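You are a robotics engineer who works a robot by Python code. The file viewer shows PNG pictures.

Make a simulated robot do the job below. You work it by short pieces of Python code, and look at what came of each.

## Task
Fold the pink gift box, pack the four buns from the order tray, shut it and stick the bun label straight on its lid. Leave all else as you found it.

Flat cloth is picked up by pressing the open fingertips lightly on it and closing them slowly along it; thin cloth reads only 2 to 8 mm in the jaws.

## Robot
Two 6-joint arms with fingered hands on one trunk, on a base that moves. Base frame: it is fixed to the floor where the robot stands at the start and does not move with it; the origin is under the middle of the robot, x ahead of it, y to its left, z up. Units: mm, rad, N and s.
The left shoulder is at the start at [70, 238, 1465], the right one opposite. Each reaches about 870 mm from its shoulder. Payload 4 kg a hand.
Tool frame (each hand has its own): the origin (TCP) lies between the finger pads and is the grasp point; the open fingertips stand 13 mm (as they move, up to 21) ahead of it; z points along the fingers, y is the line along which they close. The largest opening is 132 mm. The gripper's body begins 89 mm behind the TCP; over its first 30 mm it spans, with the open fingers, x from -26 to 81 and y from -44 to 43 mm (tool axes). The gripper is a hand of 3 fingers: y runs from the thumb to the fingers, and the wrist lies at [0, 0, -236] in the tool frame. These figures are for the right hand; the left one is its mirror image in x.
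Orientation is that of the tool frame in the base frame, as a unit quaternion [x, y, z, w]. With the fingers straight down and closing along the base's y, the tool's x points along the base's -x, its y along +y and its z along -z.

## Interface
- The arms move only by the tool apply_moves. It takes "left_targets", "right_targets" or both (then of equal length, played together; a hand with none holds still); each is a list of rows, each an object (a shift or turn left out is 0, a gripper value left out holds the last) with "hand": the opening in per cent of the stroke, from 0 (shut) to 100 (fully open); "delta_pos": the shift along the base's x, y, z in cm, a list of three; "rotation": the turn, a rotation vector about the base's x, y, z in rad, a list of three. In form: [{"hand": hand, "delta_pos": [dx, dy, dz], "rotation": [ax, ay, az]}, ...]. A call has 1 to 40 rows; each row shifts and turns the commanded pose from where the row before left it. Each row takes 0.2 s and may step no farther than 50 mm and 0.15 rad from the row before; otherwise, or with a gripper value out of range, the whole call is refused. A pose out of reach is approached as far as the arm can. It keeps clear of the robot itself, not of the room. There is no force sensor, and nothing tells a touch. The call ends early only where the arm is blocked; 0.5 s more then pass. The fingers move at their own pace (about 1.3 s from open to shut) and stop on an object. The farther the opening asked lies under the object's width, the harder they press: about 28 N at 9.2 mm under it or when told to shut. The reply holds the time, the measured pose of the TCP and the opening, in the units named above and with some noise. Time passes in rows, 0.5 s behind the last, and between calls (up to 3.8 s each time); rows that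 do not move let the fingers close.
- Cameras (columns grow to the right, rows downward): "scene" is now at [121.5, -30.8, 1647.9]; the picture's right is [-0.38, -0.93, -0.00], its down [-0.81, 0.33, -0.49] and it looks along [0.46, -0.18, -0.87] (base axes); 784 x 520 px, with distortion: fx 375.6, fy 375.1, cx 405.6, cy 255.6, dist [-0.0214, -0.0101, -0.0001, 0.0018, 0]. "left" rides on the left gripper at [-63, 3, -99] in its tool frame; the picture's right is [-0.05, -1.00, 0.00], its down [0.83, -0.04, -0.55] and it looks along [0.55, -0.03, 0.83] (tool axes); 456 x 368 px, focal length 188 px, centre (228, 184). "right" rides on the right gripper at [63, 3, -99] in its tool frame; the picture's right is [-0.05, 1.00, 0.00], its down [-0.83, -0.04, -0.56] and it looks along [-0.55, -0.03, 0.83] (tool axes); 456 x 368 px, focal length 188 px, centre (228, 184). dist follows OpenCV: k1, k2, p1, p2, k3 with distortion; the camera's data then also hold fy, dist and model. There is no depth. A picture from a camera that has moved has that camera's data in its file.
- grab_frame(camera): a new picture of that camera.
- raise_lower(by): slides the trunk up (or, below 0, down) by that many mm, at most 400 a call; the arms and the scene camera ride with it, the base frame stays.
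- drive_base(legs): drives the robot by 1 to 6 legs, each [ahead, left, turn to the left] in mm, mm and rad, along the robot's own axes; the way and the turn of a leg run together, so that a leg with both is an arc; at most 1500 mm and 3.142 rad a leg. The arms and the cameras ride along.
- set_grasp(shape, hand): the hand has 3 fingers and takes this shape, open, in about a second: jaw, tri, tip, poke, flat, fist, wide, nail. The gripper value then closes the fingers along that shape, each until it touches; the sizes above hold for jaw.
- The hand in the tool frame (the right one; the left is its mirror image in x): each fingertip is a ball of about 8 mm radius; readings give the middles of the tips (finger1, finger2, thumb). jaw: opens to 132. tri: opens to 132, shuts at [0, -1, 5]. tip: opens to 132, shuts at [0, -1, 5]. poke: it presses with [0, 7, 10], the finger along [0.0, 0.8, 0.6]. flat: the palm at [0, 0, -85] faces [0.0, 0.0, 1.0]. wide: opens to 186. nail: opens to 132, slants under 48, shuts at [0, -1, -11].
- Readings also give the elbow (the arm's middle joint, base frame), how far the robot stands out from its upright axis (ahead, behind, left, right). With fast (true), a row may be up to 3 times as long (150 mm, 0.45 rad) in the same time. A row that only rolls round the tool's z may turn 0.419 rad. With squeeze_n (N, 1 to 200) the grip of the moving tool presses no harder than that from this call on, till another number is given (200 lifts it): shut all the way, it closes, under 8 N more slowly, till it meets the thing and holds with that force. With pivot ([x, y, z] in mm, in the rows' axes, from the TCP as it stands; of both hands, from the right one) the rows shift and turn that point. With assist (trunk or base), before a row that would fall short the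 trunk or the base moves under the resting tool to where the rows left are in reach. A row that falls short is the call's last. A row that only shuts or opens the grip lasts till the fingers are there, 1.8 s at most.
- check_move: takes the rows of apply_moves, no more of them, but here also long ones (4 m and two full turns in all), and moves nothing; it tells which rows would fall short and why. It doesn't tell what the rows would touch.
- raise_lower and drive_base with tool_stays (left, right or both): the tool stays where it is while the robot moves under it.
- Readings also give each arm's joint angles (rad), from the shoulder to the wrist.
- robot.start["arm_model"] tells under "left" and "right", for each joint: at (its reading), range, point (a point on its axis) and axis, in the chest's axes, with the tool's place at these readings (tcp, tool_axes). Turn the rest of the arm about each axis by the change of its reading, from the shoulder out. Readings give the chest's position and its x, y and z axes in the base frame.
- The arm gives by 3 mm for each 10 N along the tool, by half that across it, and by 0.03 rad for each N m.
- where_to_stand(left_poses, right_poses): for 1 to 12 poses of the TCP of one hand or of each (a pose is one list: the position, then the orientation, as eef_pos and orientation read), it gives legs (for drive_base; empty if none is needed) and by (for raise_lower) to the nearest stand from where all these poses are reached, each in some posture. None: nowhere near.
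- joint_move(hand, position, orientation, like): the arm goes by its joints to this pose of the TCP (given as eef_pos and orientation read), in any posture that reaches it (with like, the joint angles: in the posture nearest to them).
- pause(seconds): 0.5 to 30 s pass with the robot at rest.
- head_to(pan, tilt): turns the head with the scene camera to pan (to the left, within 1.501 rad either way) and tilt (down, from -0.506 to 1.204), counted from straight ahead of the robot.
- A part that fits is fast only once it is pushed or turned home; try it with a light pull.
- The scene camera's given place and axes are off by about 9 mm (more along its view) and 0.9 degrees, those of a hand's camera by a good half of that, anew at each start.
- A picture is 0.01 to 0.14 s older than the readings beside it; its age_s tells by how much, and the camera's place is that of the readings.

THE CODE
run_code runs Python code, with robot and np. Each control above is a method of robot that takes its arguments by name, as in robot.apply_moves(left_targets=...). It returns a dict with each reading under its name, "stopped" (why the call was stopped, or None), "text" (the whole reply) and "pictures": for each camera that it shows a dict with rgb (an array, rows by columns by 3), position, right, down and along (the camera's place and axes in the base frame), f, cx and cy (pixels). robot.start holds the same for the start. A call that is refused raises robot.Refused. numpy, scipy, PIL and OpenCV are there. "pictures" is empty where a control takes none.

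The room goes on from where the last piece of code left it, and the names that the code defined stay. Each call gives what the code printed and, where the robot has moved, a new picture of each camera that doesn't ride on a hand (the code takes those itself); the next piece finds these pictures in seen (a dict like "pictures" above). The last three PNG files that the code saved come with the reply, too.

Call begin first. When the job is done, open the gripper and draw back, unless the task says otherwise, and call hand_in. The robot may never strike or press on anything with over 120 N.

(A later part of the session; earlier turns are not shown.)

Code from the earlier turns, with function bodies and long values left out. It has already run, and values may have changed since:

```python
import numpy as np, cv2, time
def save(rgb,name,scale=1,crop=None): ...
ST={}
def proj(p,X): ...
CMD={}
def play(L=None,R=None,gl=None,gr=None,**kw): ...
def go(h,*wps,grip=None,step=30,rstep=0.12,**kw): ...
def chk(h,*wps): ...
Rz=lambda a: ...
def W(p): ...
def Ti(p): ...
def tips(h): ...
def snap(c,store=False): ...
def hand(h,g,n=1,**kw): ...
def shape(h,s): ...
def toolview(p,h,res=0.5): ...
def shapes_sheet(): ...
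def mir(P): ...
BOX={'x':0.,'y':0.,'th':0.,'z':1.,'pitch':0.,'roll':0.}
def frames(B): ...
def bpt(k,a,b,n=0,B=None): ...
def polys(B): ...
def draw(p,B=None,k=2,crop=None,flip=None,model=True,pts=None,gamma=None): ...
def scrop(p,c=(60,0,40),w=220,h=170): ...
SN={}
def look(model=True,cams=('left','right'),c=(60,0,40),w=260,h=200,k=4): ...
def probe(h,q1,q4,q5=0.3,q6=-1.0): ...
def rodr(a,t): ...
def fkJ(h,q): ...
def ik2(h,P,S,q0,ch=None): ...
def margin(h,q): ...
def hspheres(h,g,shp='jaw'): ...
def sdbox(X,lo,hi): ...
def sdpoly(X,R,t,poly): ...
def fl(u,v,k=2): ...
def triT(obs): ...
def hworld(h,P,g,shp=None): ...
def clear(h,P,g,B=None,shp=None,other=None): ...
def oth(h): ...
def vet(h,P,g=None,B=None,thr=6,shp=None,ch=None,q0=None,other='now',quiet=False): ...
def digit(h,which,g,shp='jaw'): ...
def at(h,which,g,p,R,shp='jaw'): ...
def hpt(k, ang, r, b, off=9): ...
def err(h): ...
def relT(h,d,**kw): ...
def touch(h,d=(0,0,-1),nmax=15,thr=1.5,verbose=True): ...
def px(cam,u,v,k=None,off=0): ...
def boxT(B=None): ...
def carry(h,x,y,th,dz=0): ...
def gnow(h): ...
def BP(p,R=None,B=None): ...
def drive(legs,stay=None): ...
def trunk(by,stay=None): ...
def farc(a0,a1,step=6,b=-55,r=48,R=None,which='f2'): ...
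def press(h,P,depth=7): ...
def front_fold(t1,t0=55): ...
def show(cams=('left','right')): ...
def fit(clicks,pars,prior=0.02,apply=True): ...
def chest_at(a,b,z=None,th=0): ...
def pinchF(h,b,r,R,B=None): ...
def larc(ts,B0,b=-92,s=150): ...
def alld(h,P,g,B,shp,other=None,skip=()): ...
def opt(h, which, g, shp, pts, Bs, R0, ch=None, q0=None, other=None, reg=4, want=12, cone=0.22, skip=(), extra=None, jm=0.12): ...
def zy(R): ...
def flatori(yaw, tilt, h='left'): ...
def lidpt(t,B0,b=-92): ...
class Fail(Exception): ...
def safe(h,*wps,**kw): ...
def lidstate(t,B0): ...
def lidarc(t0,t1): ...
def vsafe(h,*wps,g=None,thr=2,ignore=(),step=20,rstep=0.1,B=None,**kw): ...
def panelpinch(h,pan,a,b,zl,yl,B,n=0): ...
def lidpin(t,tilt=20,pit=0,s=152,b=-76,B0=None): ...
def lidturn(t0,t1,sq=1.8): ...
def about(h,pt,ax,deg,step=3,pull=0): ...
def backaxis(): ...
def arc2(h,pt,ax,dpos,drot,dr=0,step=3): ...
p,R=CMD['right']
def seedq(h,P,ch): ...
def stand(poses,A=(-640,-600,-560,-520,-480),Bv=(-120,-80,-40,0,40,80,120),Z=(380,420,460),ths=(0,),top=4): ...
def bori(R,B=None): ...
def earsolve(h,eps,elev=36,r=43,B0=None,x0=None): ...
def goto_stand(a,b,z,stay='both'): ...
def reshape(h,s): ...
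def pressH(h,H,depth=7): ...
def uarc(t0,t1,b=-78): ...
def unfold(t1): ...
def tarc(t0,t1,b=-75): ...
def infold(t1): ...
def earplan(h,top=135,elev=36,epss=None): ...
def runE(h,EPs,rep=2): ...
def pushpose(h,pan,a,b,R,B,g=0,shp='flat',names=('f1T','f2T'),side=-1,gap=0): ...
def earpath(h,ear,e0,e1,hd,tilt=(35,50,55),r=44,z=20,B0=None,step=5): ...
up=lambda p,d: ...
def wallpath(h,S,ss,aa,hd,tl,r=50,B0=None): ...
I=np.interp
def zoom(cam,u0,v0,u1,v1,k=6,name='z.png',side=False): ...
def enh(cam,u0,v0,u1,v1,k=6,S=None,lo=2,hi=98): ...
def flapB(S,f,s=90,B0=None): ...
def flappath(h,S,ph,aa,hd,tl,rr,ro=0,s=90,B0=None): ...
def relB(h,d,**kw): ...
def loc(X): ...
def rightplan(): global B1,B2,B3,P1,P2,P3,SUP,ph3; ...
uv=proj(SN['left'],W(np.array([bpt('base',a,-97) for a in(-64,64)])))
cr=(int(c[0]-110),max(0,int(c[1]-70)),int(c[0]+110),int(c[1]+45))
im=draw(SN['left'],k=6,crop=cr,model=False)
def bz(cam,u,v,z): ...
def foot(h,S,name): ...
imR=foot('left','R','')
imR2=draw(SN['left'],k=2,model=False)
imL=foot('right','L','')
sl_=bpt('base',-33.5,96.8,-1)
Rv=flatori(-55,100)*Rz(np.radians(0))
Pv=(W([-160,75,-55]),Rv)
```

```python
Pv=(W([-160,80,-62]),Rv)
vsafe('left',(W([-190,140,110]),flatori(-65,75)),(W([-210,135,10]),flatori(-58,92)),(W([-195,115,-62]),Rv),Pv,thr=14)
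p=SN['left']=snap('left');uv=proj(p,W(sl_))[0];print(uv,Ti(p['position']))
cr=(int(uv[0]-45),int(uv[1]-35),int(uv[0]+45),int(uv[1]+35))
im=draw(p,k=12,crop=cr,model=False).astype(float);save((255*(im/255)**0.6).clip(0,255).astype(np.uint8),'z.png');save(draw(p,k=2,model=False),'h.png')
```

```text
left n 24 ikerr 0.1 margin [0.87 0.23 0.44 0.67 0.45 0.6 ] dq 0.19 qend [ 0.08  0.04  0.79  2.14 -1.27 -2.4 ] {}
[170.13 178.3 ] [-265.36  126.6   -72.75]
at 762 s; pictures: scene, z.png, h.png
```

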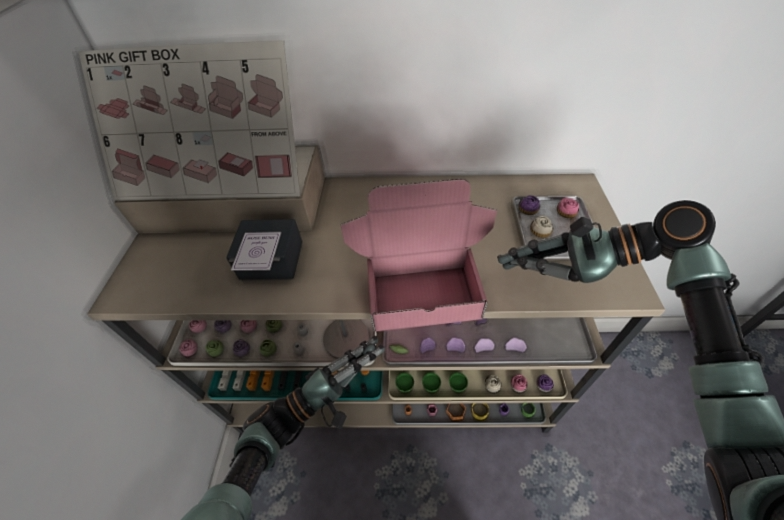

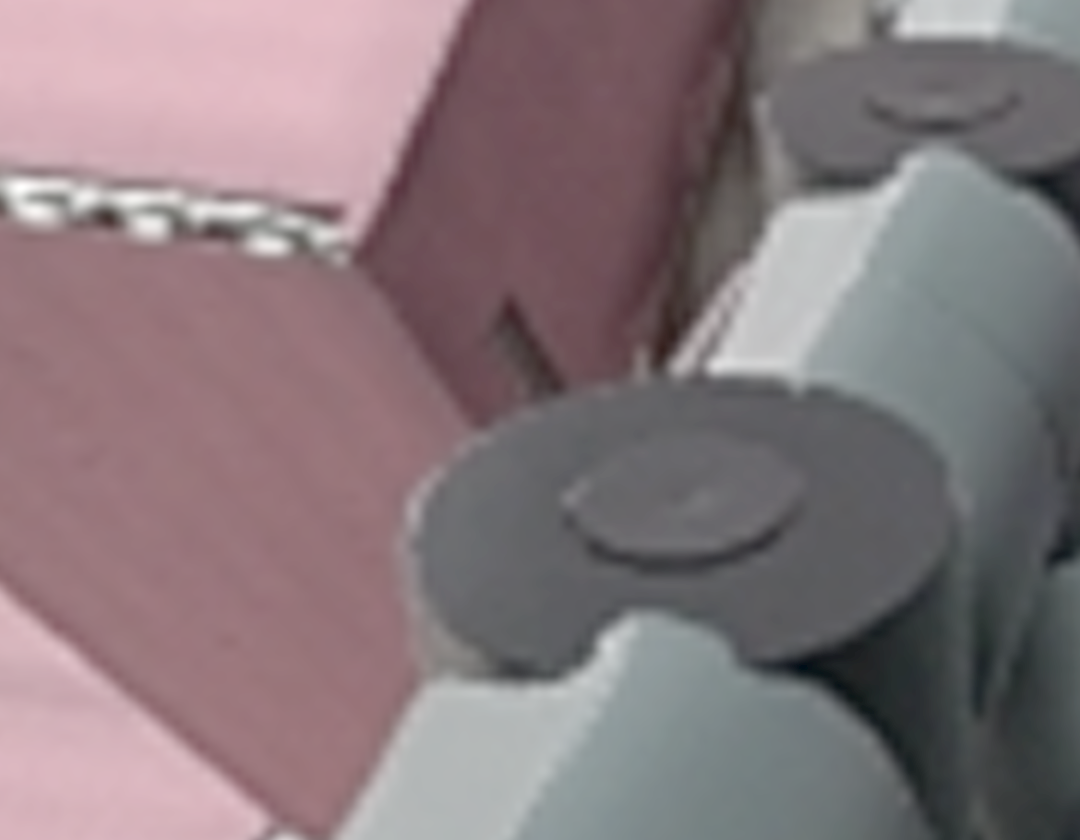

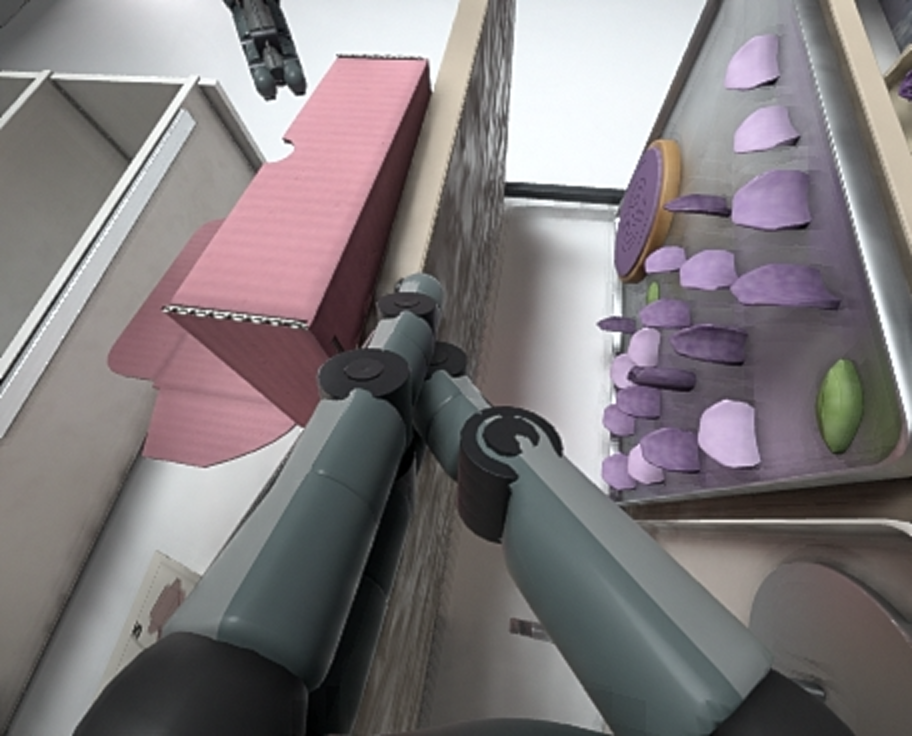

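```python
def fpose(h,B):
    k=1 if h=='left' else -1
    return pushpose(h,'F',-64-30,k*72,flatori(-k*66,64),B)
Bt=dict(BOX,x=-30,th=0)
PL0,PR0=fpose('left',BOX),fpose('right',BOX)
vsafe('left',(W([-195,115,-62]),Rv),(W([-205,125,20]),flatori(-60,85)),up(PL0,[-22,10,0]),up(PL0,[-5,0,0]),thr=3)
vsafe('right',(W([-190,-170,110]),flatori(68,62)),up(PR0,[-25,-15,0]),up(PR0,[-5,0,0]),thr=3)
Bsq=[dict(BOX,x=I(x,[0,1],[BOX['x'],-30]),th=I(x,[0,.6,1],[BOX['th'],0,0])) for x in np.linspace(0,1,14)]
L_=[fpose('left',b) for b in Bsq];R_=[fpose('right',b) for b in Bsq]
vet('left',L_,0,B=Bsq);vet('right',R_,0,B=Bsq);print(chk('left',*L_)[:25],chk('right',*R_)[:25])
play(L=L_,R=R_)
BOX.update(Bt)
play(L=[up(L_[-1],[-10,3,0]),up(L_[-1],[-25,15,15])],R=[up(R_[-1],[-10,-3,0]),up(R_[-1],[-25,-15,15])])
look(c=(0,-20,70),w=200,h=160,k=5)
```

```text
left n 13 ikerr 0.0 margin [0.88 0.23 0.48 0.67 0.7  0.62] dq 0.2 qend [-0.12  0.04  1.8   1.09 -1.24 -1.28] {'F': (5.0, 'f2T', 12)}
right n 20 ikerr 0.0 margin [0.99 0.47 0.52 1.29 0.43 1.69] dq 0.11 qend [-0.08  0.3   1.71  1.35 -1.18 -1.3 ] {'F': (5.0, 'f2T', 19)}
left n 14 ikerr 0.2 margin [1.05 0.23 0.73 1.75 0.76 1.71] dq 0.01 qend [ 0.05  0.06  1.62  1.11 -1.25 -1.29] {'F': (-0.0, 'f2T', 2), 'sL': (5.0, 'f2M', 0)}
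right n 14 ikerr 0.1 margin [1.09 0.4  0.82 1.51 0.79 1.69] dq 0.01 qend [ 0.04  0.24  1.6   1.3  -1.22 -1.31] {'F': (-0.0, 'f2T', 5)}
every row is in reach
lef every row is in reach
rig
at 775 s; pictures: scene, s.png, h.png
```

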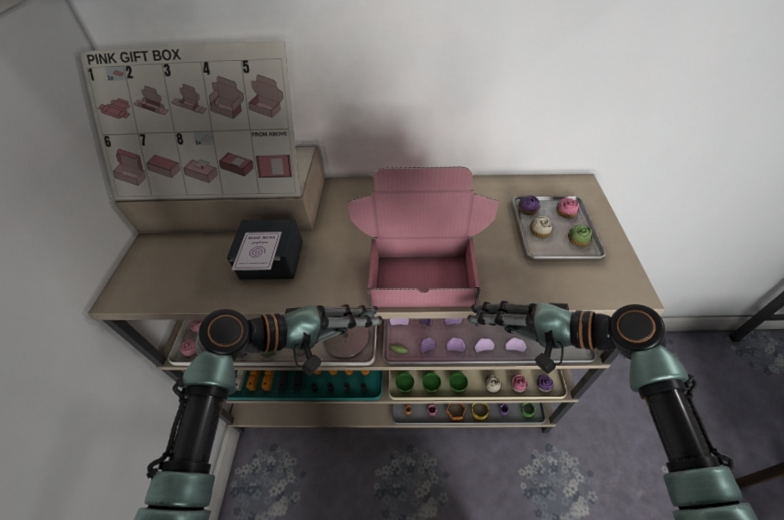

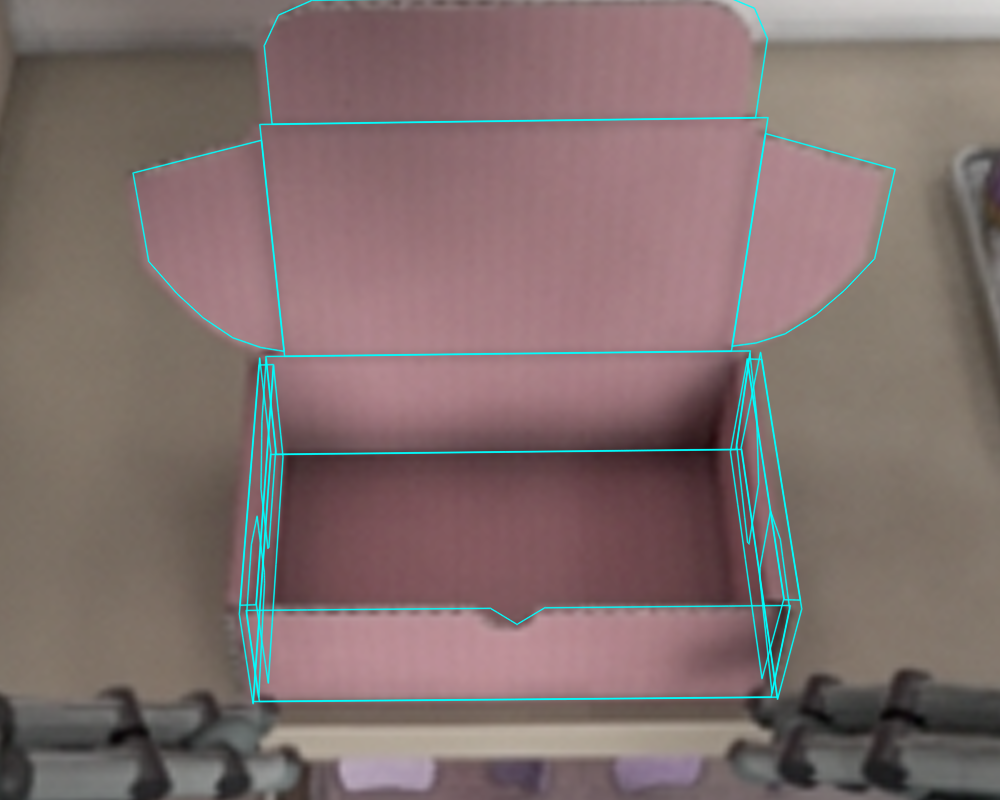

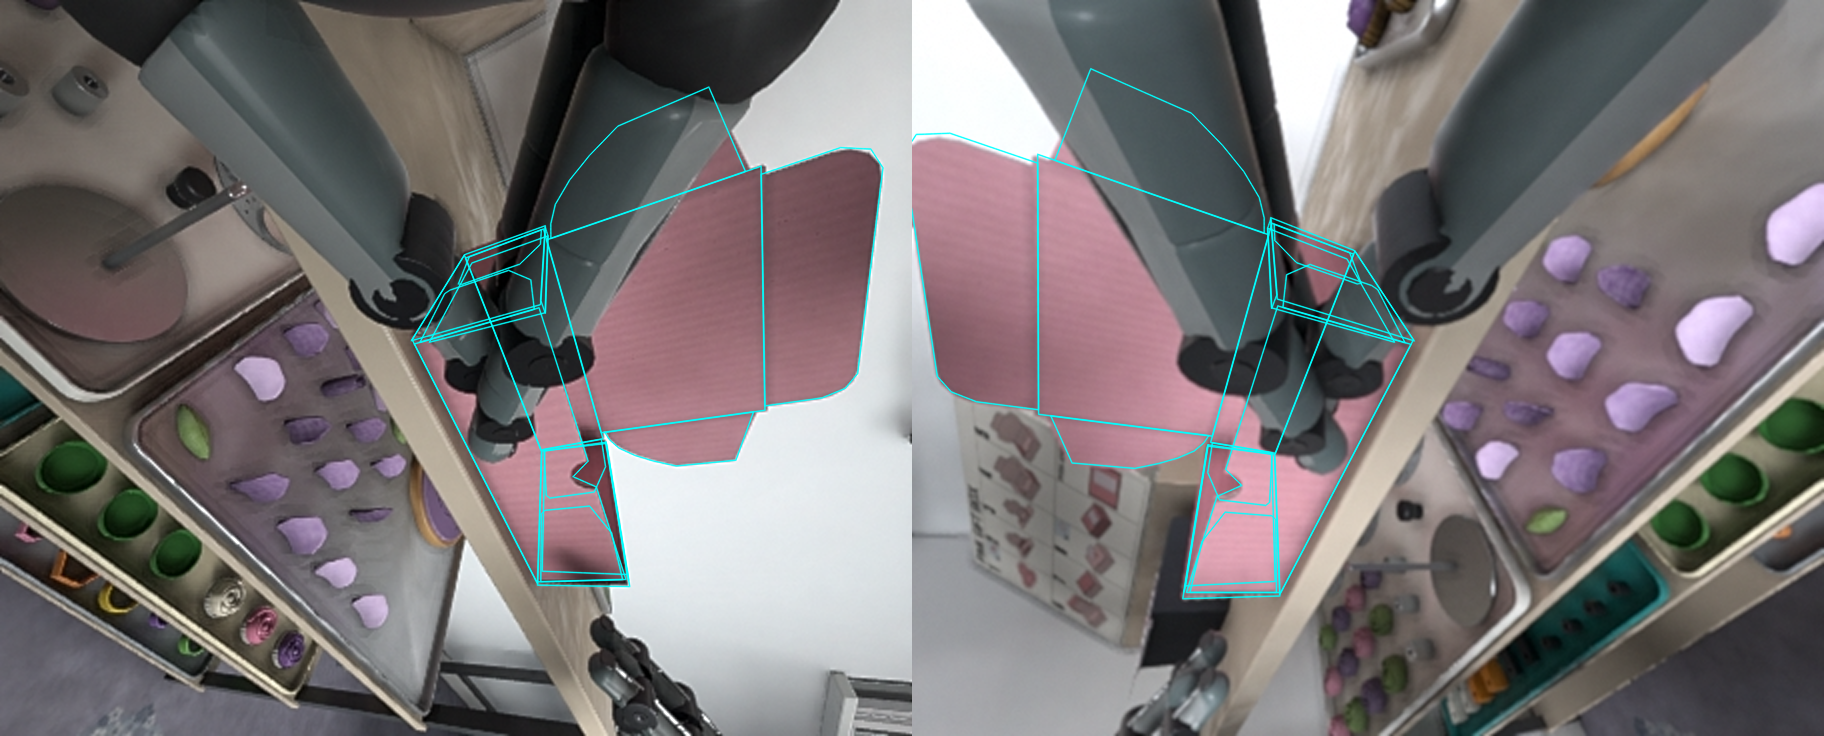

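```python
fit([('scene','F',-113,0,511,625),('scene','wR',224,-142,889,172),('scene','wL',224,142,129,172),('scene','base',-64,102.7,246,702),('scene','base',-64,-102.7,772,698),('right','F',-123,100.3,1184,597),('right','base',-64,102.7,1280,596),('left','F',-123,-100.3,626,579),('left','base',-64,-102.7,539,584),('left','lid',246.5,92.5,764,164),('right','lid',246.5,-92.5,1034,158),('right','lid',246.5,92.5,1038,415),('left','lid',246.5,-92.5,766,409)],['x','y','th','B','lid','F'])
HL=at('left','ff',0,BP([5,-28,9]),bori(flatori(-78,33)),'flat')
print({k:(round(v[0]),v[1]) for k,v in clear('left',HL,0,B=dict(BOX,tuck=100),shp='flat').items() if v[0]<25})
def tuckpath(ts,tau=8,r=28,b=-66):
    Bs=[dict(BOX,tuck=t) for t in ts];ta=np.radians(tau)
    return [panelpinch('right','tuck',246.5+r,b,[-np.sin(ta),np.cos(ta),0],[0,0,-1],B) for B in Bs],Bs
ts=np.arange(0,121,5.)
for tau in (0,10,20):
    PT_,BT_=tuckpath(ts,tau)
    for cs in ((-560,-50,438),(-540,-60,480),(-580,-60,470)):
        ch=chest_at(*cs);print(tau,cs,end=' ')
        vet('right',PT_,2,B=BT_,shp='jaw',ch=ch,q0=seedq('right',PT_[0],ch),other=[hworld('left',HL,0,'flat')],thr=10)
for cs in ((-560,-50,438),(-540,-60,480),(-580,-60,470)):
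    ch=chest_at(*cs);vet('left',[HL],0,ch=ch,q0=seedq('left',HL,ch),other=None)
```

```text
{'x': -30.8, 'y': -19.8, 'th': -0.2, 'B': 87.9, 'lid': 2.1, 'F': 90.7} res [0.4 0.4 0.5 0.3 0.2 0.8 0.8 0.7 1.5 1.3 0.8 0.8 0.4]
{'table': (1, 'f1T'), 'base': (-1, 'f1T'), 'F': (21, 'cam'), 'eFL': (19, 'palm'), 'tuck': (13, 'wrist'), 'sL': (14, 'palm'), 'pL': (11, 'palm'), 'iL': (11, 'palm')}
0 (-560, -50, 438) right n 25 ikerr 0.1 margin [1.67 0.31 0.73 1.21 0.4  0.98] dq 0.1 qend [ 0.53  0.08  1.1   1.65 -1.61 -2.02] {'lid': (1.6, 'thM', 24), 'tuck': (-6.2, 'thT', 24), 'wR': (-6.8, 'thP', 24)}
0 (-540, -60, 480) right n 25 ikerr 0.1 margin [1.59 0.26 0.73 1.23 0.41 0.88] dq 0.1 qend [ 0.46  0.06  1.08  1.63 -1.6  -2.12] {'lid': (1.6, 'thM', 24), 'tuck': (-6.2, 'thT', 24), 'wR': (-6.8, 'thP', 24)}
0 (-580, -60, 470) right n 25 ikerr 0.2 margin [1.75 0.31 0.47 1.24 0.4  0.81] dq 0.1 qend [ 0.63  0.06  0.84  1.61 -1.6  -2.19] {'lid': (1.6, 'thM', 24), 'tuck': (-6.2, 'thT', 24), 'wR': (-6.8, 'thP', 24)}
10 (-560, -50, 438) right n 25 ikerr 0.2 margin [1.52 0.26 0.83 1.14 0.36 0.98] dq 0.11 qend [ 0.4   0.08  1.24  1.72 -1.44 -2.02] {'lid': (5.8, 'thM', 24), 'tuck': (-6.2, 'thT', 22), 'wR': (0.7, 'thM', 24)}
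10 (-540, -60, 480) right n 25 ikerr 0.2 margin [1.45 0.23 0.85 1.14 0.39 0.87] dq 0.11 qend [ 0.33  0.06  1.2   1.72 -1.44 -2.13] {'lid': (5.8, 'thM', 24), 'tuck': (-6.2, 'thT', 22), 'wR': (0.7, 'thM', 24)}
10 (-580, -60, 470) right n 25 ikerr 0.2 margin [1.59 0.25 0.62 1.15 0.39 0.83] dq 0.11 qend [ 0.48  0.05  1.01  1.71 -1.45 -2.17] {'lid': (5.8, 'thM', 24), 'tuck': (-6.2, 'thT', 22), 'wR': (0.7, 'thM', 24)}
20 (-560, -50, 438) right n 25 ikerr 0.0 margin [1.39 0.22 0.87 1.07 0.3  0.95] dq 0.13 qend [ 0.27  0.06  1.35  1.79 -1.27 -2.05] {'lid': (8.2, 'f2T', 24), 'tuck': (-6.2, 'thT', 24), 'wR': (7.0, 'thM', 24)}
20 (-540, -60, 480) right n 25 ikerr 0.0 margin [1.31 0.19 0.88 1.06 0.33 0.83] dq 0.13 qend [ 0.22  0.04  1.3   1.8  -1.29 -2.17] {'lid': (8.2, 'f2T', 24), 'tuck': (-6.2, 'thT', 24), 'wR': (7.0, 'thM', 24)}
20 (-580, -60, 470) right n 25 ikerr 0.0 margin [1.44 0.2  0.73 1.06 0.34 0.81] dq 0.13 qend [ 0.36  0.03  1.14  1.8  -1.29 -2.19] {'lid': (8.2, 'f2T', 24), 'tuck': (-6.2, 'thT', 24), 'wR': (7.0, 'thM', 24)}
left n 1 ikerr 0.0 margin [ 1.46 -0.04  0.98  2.53  0.32  1.76] dq 0 qend [ 0.31 -0.23  1.53  0.33 -1.68 -1.24] {'table': (1.0, 'f1T', 0), 'base': (-1.3, 'f1T', 0)}
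left n 1 ikerr 0.0 margin [ 1.38 -0.02  1.    2.5   0.4   1.71] dq 0 qend [ 0.23 -0.2   1.52  0.36 -1.6  -1.29] {'table': (1.0, 'f1T', 0), 'base': (-1.3, 'f1T', 0)}
left n 1 ikerr 0.0 margin [1.51 0.02 1.02 2.48 0.43 1.72] dq 0 qend [ 0.36 -0.18  1.37  0.39 -1.58 -1.28] {'table': (1.0, 'f1T', 0), 'base': (-1.3, 'f1T', 0)}
at 775 s; pictures: none, as the robot has not moved
```

```python
HL=at('left','ff',0,BP([5,-30,9]),bori(flatori(-80,34)),'flat')
ch=chest_at(-590,-82,455)
vet('left',[HL],0,ch=ch,q0=seedq('left',HL,ch),other=None,B=dict(BOX,tuck=105),thr=15)
PT_,BT_=tuckpath(ts,15)
vet('right',PT_,2,B=BT_,shp='jaw',ch=ch,q0=seedq('right',PT_[0],ch),other=[hworld('left',HL,0,'flat')],thr=10)
vsafe('left',up(CMD['left'],[-10,20,60]),(W([-110,110,150]),flatori(-78,52)))
vsafe('right',up(CMD['right'],[-10,-20,60]),(W([-110,-220,190]),flatori(75,75)))
goto_stand(-590,-82,455)
reshape('right','jaw');hand('right',22,squeeze_n=200)
reshape('left','wide');reshape('left','flat')
vsafe('left',(W(Ti(HL[0])+[-20,50,110]),bori(flatori(-80,42))),up(HL,[-5,10,60]),up(HL,[0,0,10]))
look(c=(0,-40,90),w=220,h=180,k=5)
```

```text
left n 1 ikerr 0.0 margin [1.56 0.09 0.99 2.39 0.39 1.7 ] dq 0 qend [ 0.41 -0.12  1.34  0.47 -1.62 -1.3 ] {'table': (1.0, 'f1T', 0), 'base': (-1.3, 'f1T', 0), 'tuck': (10.8, 'wrist', 0), 'sL': (13.0, 'palm', 0), 'pL': (9.0, 'palm', 0), 'iL': (9.0, 'palm', 0)}
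right n 25 ikerr 0.0 margin [1.55 0.18 0.64 1.15 0.39 0.86] dq 0.12 qend [ 0.45  0.    1.09  1.71 -1.35 -2.14] {'lid': (7.9, 'f2T', 24), 'tuck': (-6.2, 'thT', 24), 'wR': (3.9, 'thM', 24)}
left n 8 ikerr 0.0 margin [1.12 0.34 0.59 1.65 0.27 1.81] dq 0.11 qend [ 0.37  0.16  1.76  1.06 -1.74 -0.99] {}
right n 11 ikerr 0.0 margin [1.09 0.53 0.63 0.95 0.63 1.73] dq 0.08 qend [ 0.23  0.66  1.58  1.91 -1.38 -1.27] {}
chest [-636.    3.  456.]
chest [-590.  -83.  455.] [-78.8, -347.2, -0.081]
left n 13 ikerr 0.0 margin [1.39 0.08 0.69 1.57 0.19 1.71] dq 0.1 qend [ 0.42 -0.13  1.36  0.46 -1.64 -1.3 ] {}
at 795 s; pictures: scene, s.png, h.png
```

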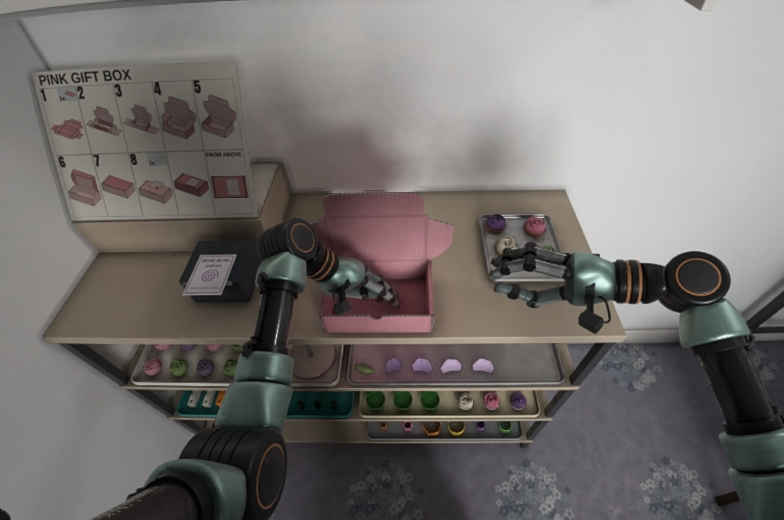

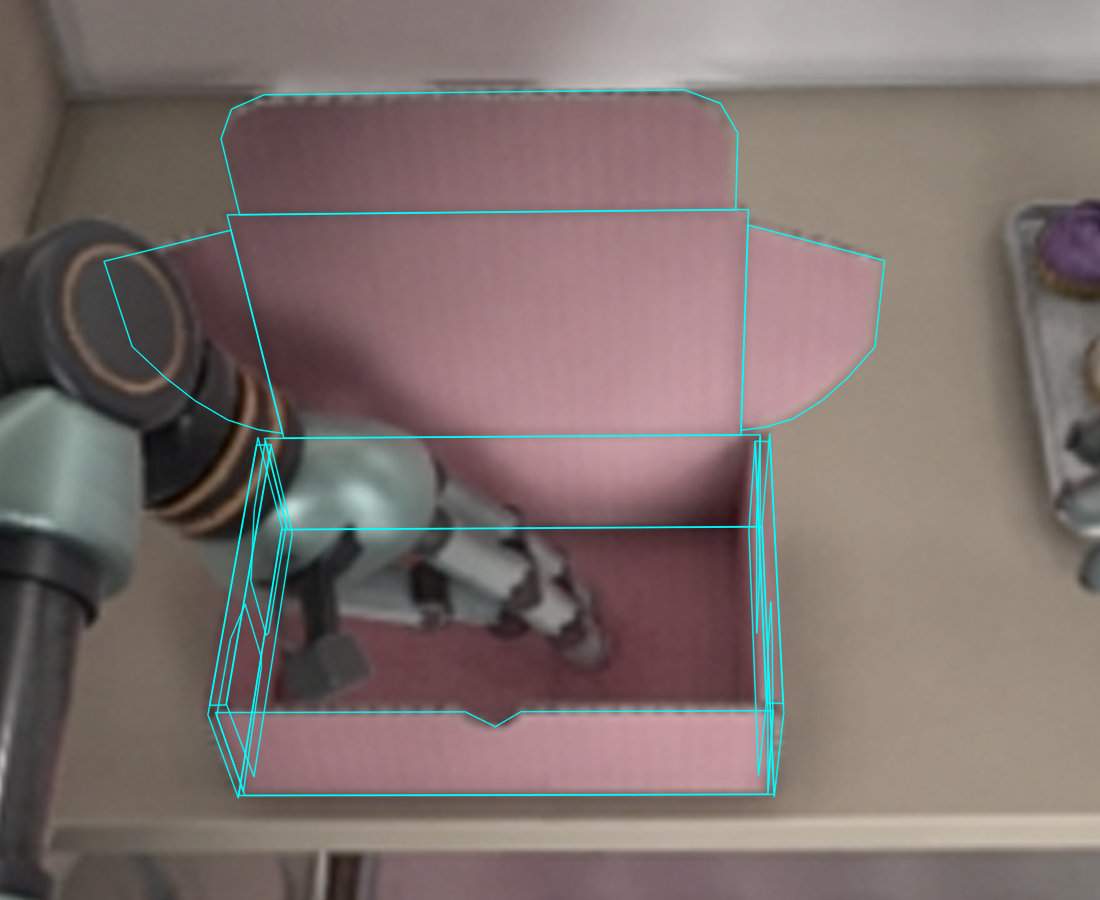

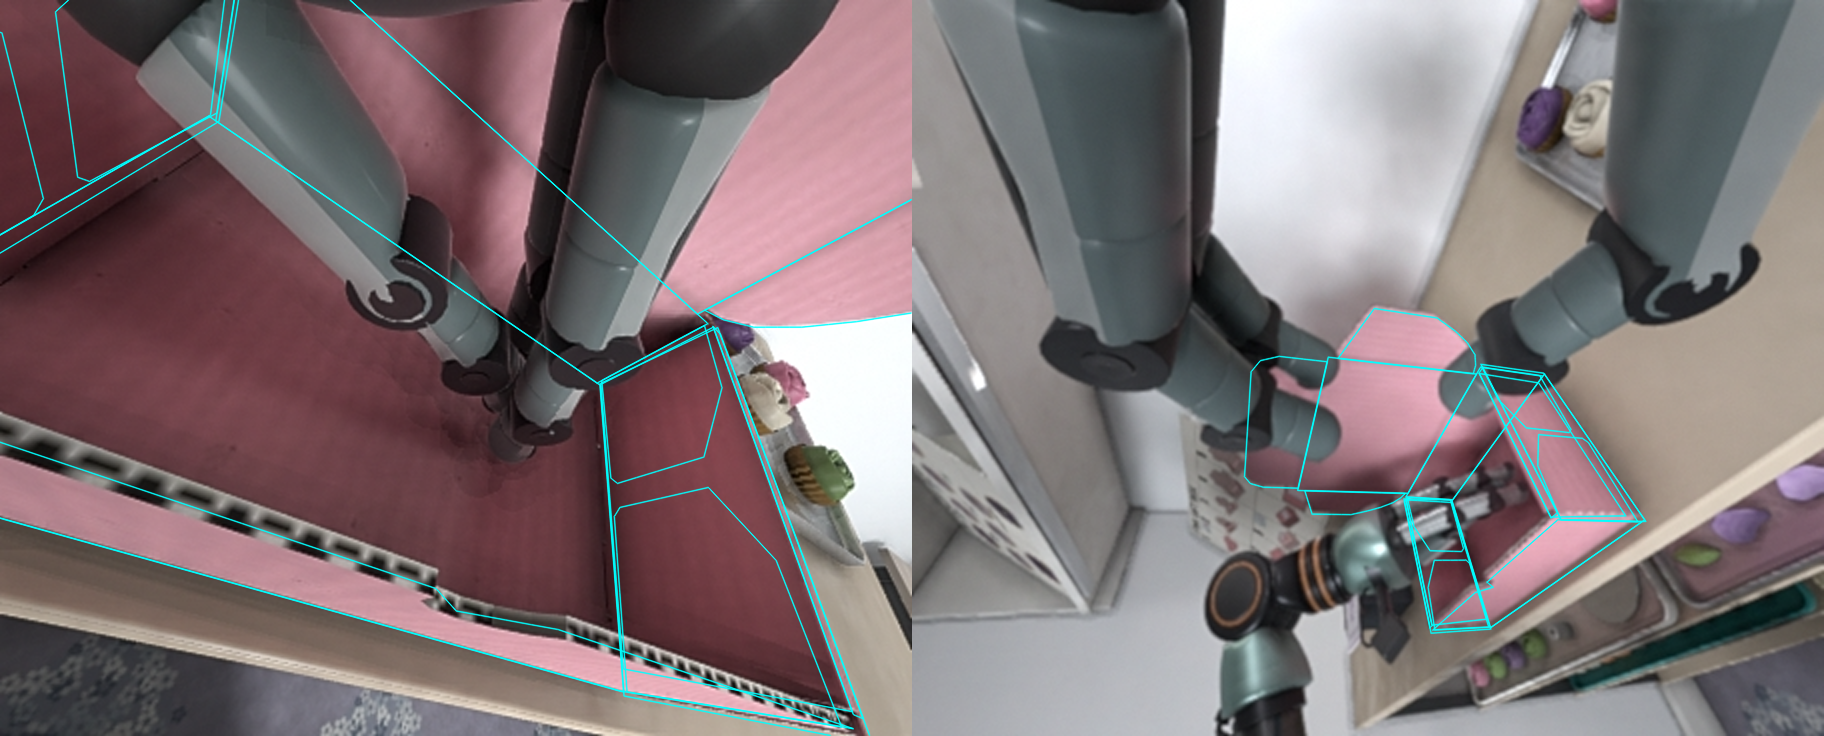

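```python
pressH('left',HL,depth=3.5)
PT_,BT_=tuckpath(ts,15)
back=lambda p,d:(p[0]-p[1].apply([0,0,d]),p[1])
vsafe('right',back(PT_[0],100),back(PT_[0],45),PT_[0],thr=3)
print(err('right'))
look(c=(0,-40,90),w=220,h=180,k=5)
```

```text
press [-2.1 -0.8  4.6] [ 9.7  9.5 20.3]
right n 22 ikerr 0.0 margin [1.26 0.3  0.66 1.18 0.28 1.98] dq 0.11 qend [ 0.75  0.01  1.01  1.32 -1.61  0.2 ] {}
[ 0.66 -2.09  0.85]
at 803 s; pictures: scene, s.png, h.png
```

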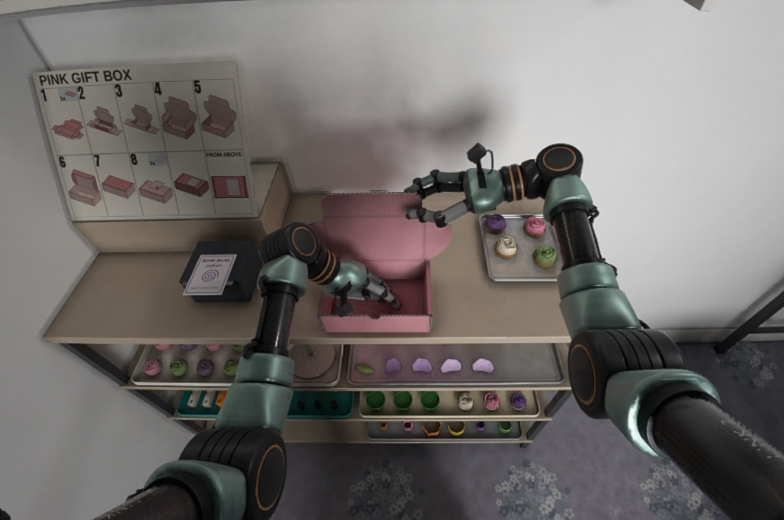

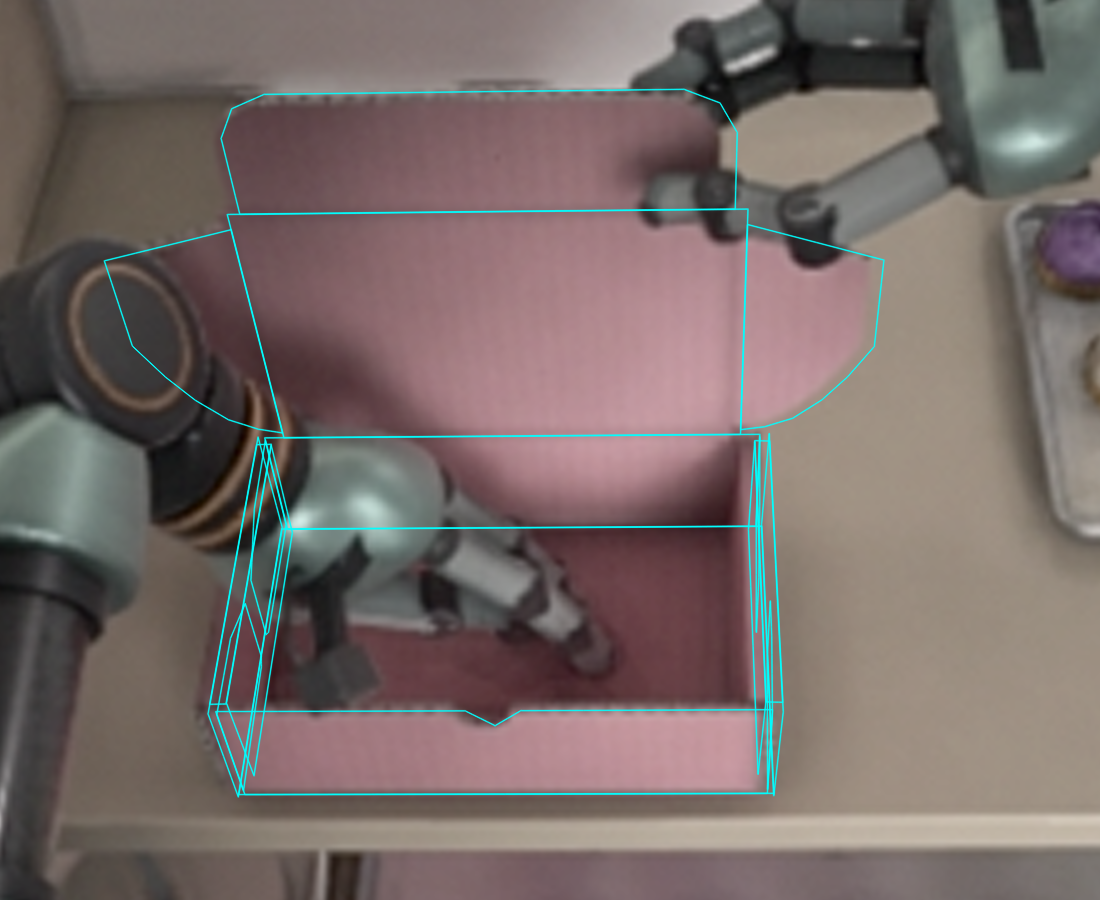

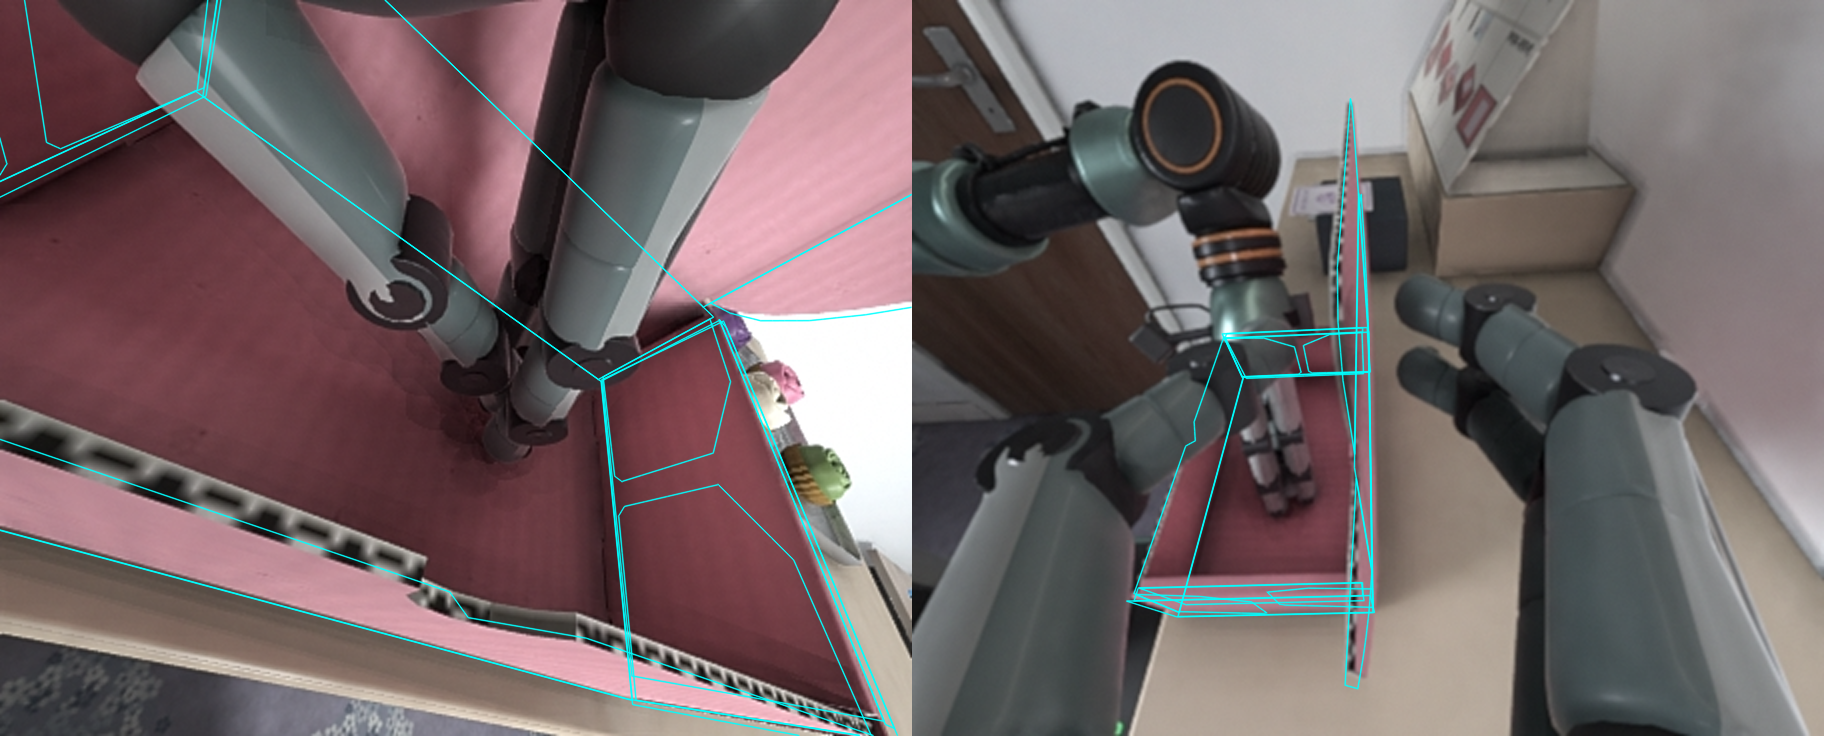

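```python
BOX['y']+=3.3
PT_,BT_=tuckpath(ts,15,b=-64)
go('right',PT_[0],step=3)
hand('right',0,n=2,squeeze_n=200);print(ST['right_grip_width'],ST['right_fingertips'])
print(chk('right',*PT_)[:30])
play(R=PT_[1:10]);print(ST['right_grip_width'],ST['right_fingertips'],err('right'),err('left'))
BOX['tuck']=45
look(c=(0,-40,90),w=220,h=180,k=5)
```

```text
0.0 [[12.2, 7.2, 5.5], [-11.5, 7.0, 5.1], [0.6, -6.6, 4.4]]
every row is in reach
right fi
0.0 [[11.9, 11.0, 6.1], [-11.4, 4.2, 5.3], [0.6, -6.6, 4.4]] [-0.21  0.45  2.56] [ 0.46 -3.58  7.62]
at 809 s; pictures: scene, s.png, h.png
```

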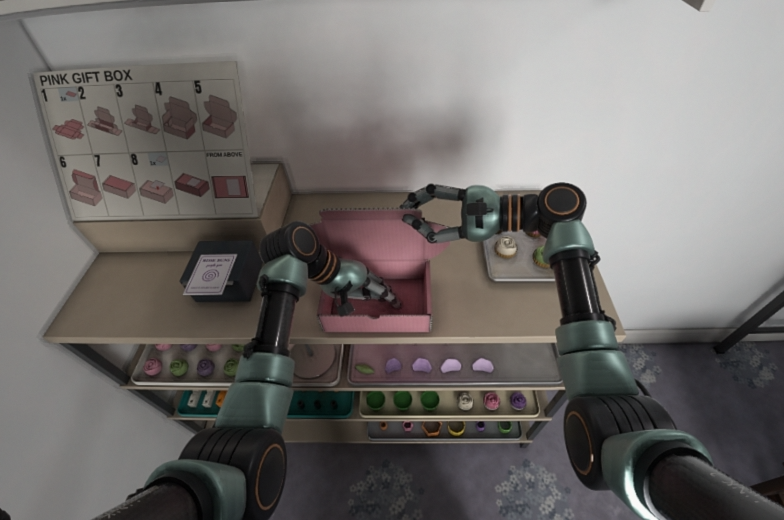

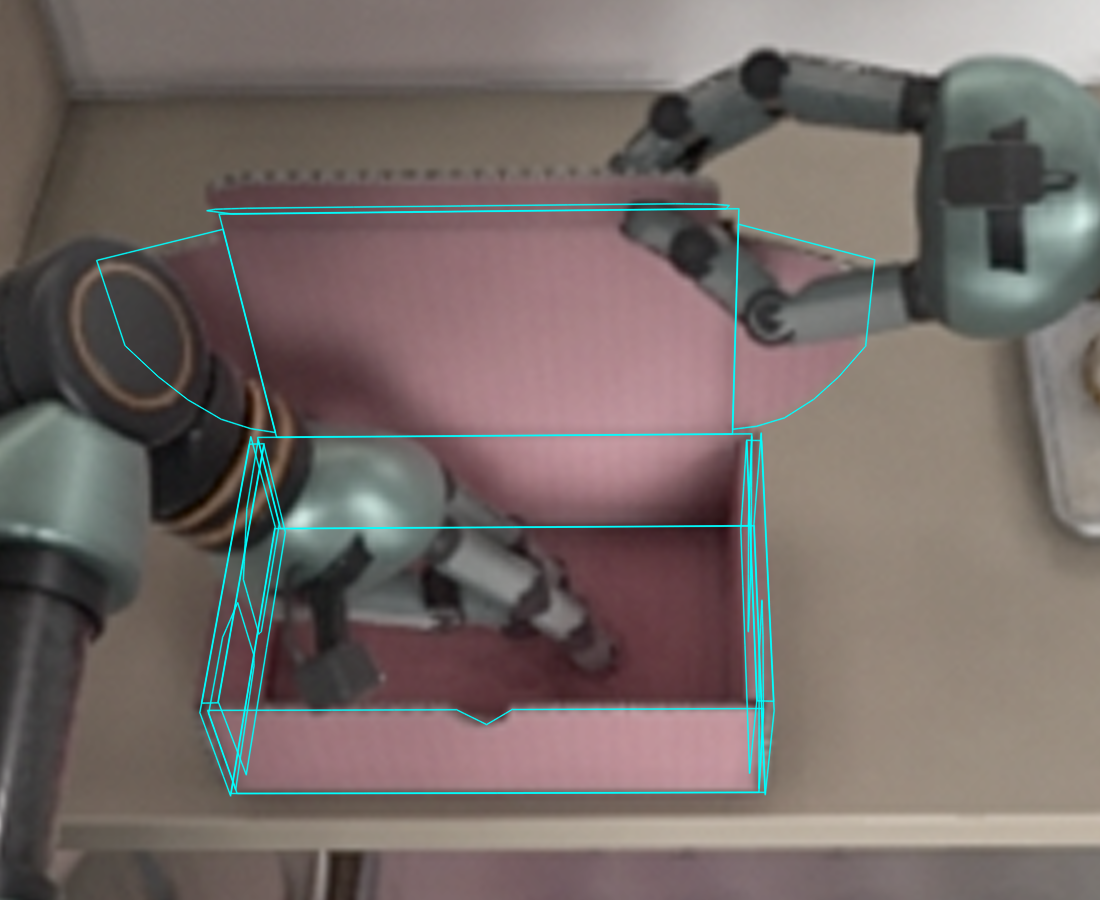

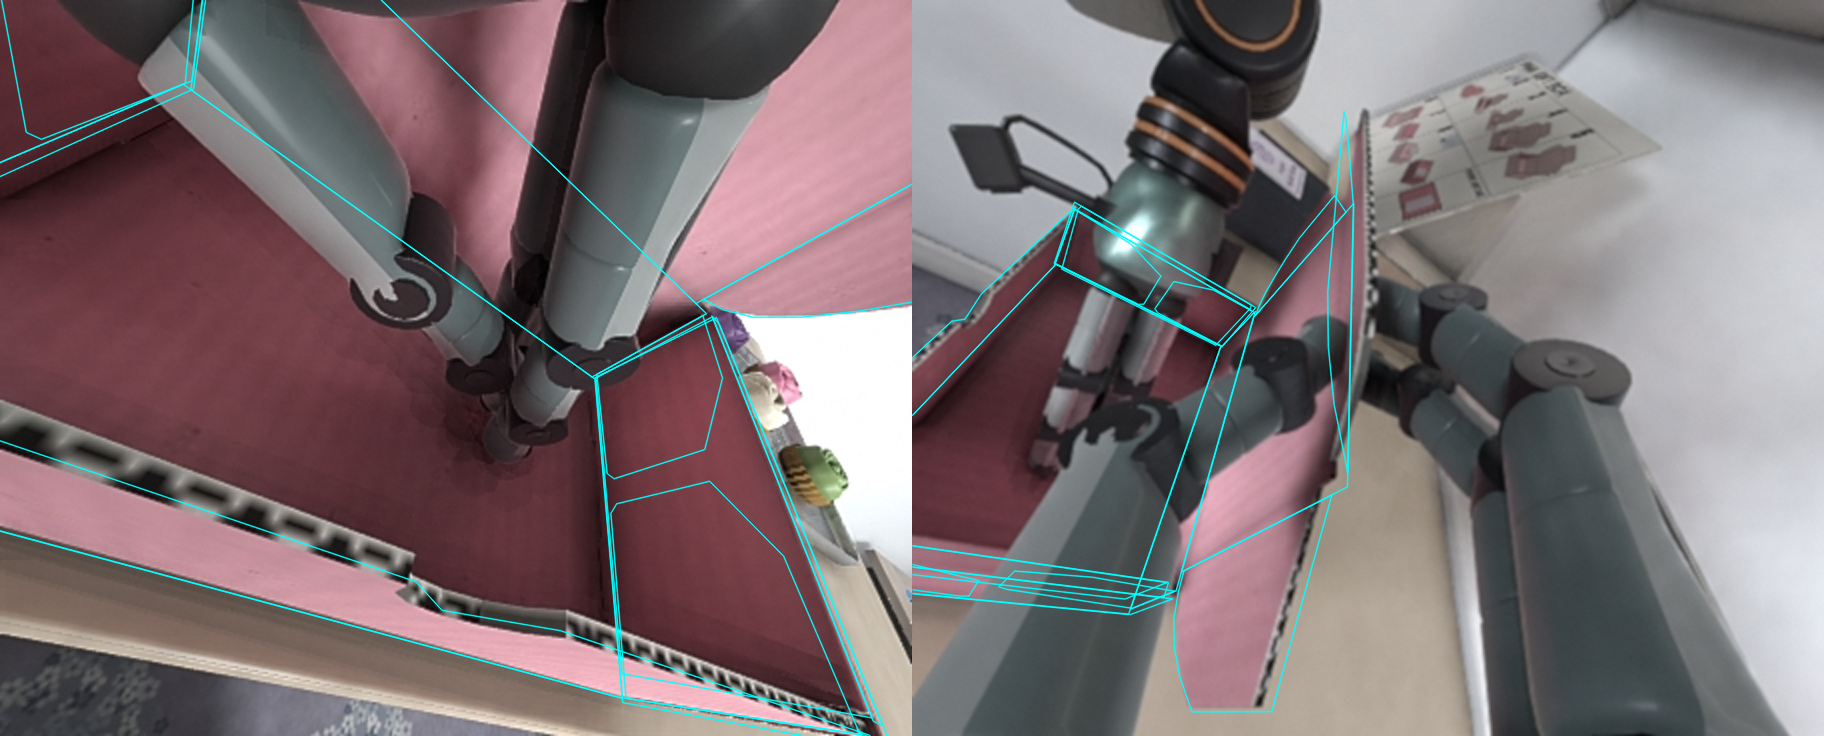

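```python
def tuckpose(t,lag,tau=15,r=28,b=-64):
    ta=np.radians(tau);zl=[-np.sin(ta),np.cos(ta),0]
    p1=panelpinch('right','tuck',246.5+r,b,zl,[0,0,-1],dict(BOX,tuck=t));p2=panelpinch('right','tuck',246.5+r,b,zl,[0,0,-1],dict(BOX,tuck=t+lag))
    c=p1[0]+p1[1].apply([0,0,4.5]);return (c-p2[1].apply([0,0,4.5]),p2[1])
tt=np.arange(40,86,5.);PT2=[tuckpose(t,min(16,8+(t-40)*.8)) for t in tt]
vet('right',PT2+[tuckpose(100,16)],2,B=[dict(BOX,tuck=t) for t in list(tt)+[100]],thr=10)
relT('left',[0,0,1.5])
play(R=PT2);print(ST['right_grip_width'],ST['right_fingertips'],err('right'),err('left'))
BOX['tuck']=85
look(c=(0,-40,90),w=220,h=180,k=5)
```

```text
right n 11 ikerr 0.1 margin [1.55 0.17 0.82 1.19 0.59 0.98] dq 0.36 qend [ 0.42 -0.01  1.17  1.68 -1.32 -2.02] {'lid': (9.6, 'f2T', 0), 'tuck': (-7.2, 'f1T', 10)}
Traceback (most recent call last):
  File "code171", line 8, in <module>
    play(R=PT2);print(ST['right_grip_width'],ST['right_fingertips'],err('right'),err('left'))
    ~~~~^^^^^^^
  File "code4", line 34, in play
    r=upd(robot.apply_moves(**a,**kw));LAST['r']=r
          ~~~~~~~~~~~~~~~~~^^^^^^^^^^
Refused: row 2 steps farther than a row can; nothing moved
at 809 s; pictures: scene
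```

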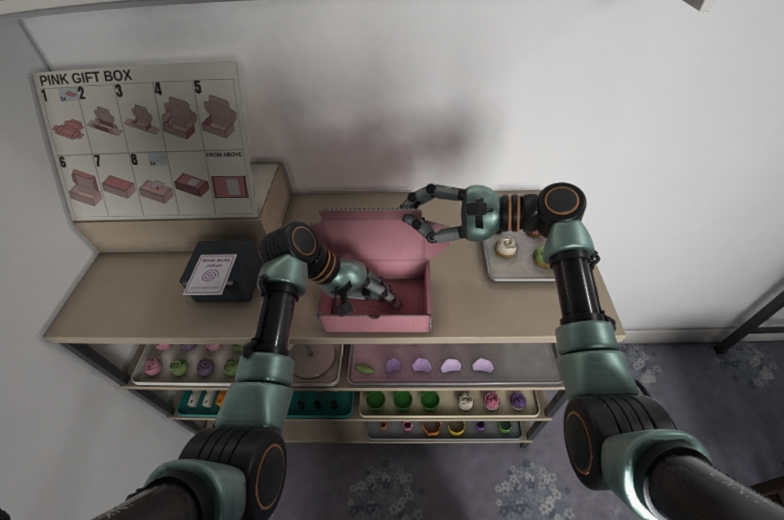

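```python
go('right',*PT2,step=5,rstep=0.09);print(ST['right_grip_width'],ST['right_fingertips'],err('right'),err('left'))
BOX['tuck']=85
look(c=(0,-40,90),w=220,h=180,k=5)
```

```text
0.0 [[11.9, 11.0, 6.1], [-11.4, 4.2, 5.3], [0.6, -6.6, 4.4]] [ 0.45 -0.04 -0.85] [ 1.09 -3.92  6.52]
at 812 s; pictures: scene, s.png, h.png
```

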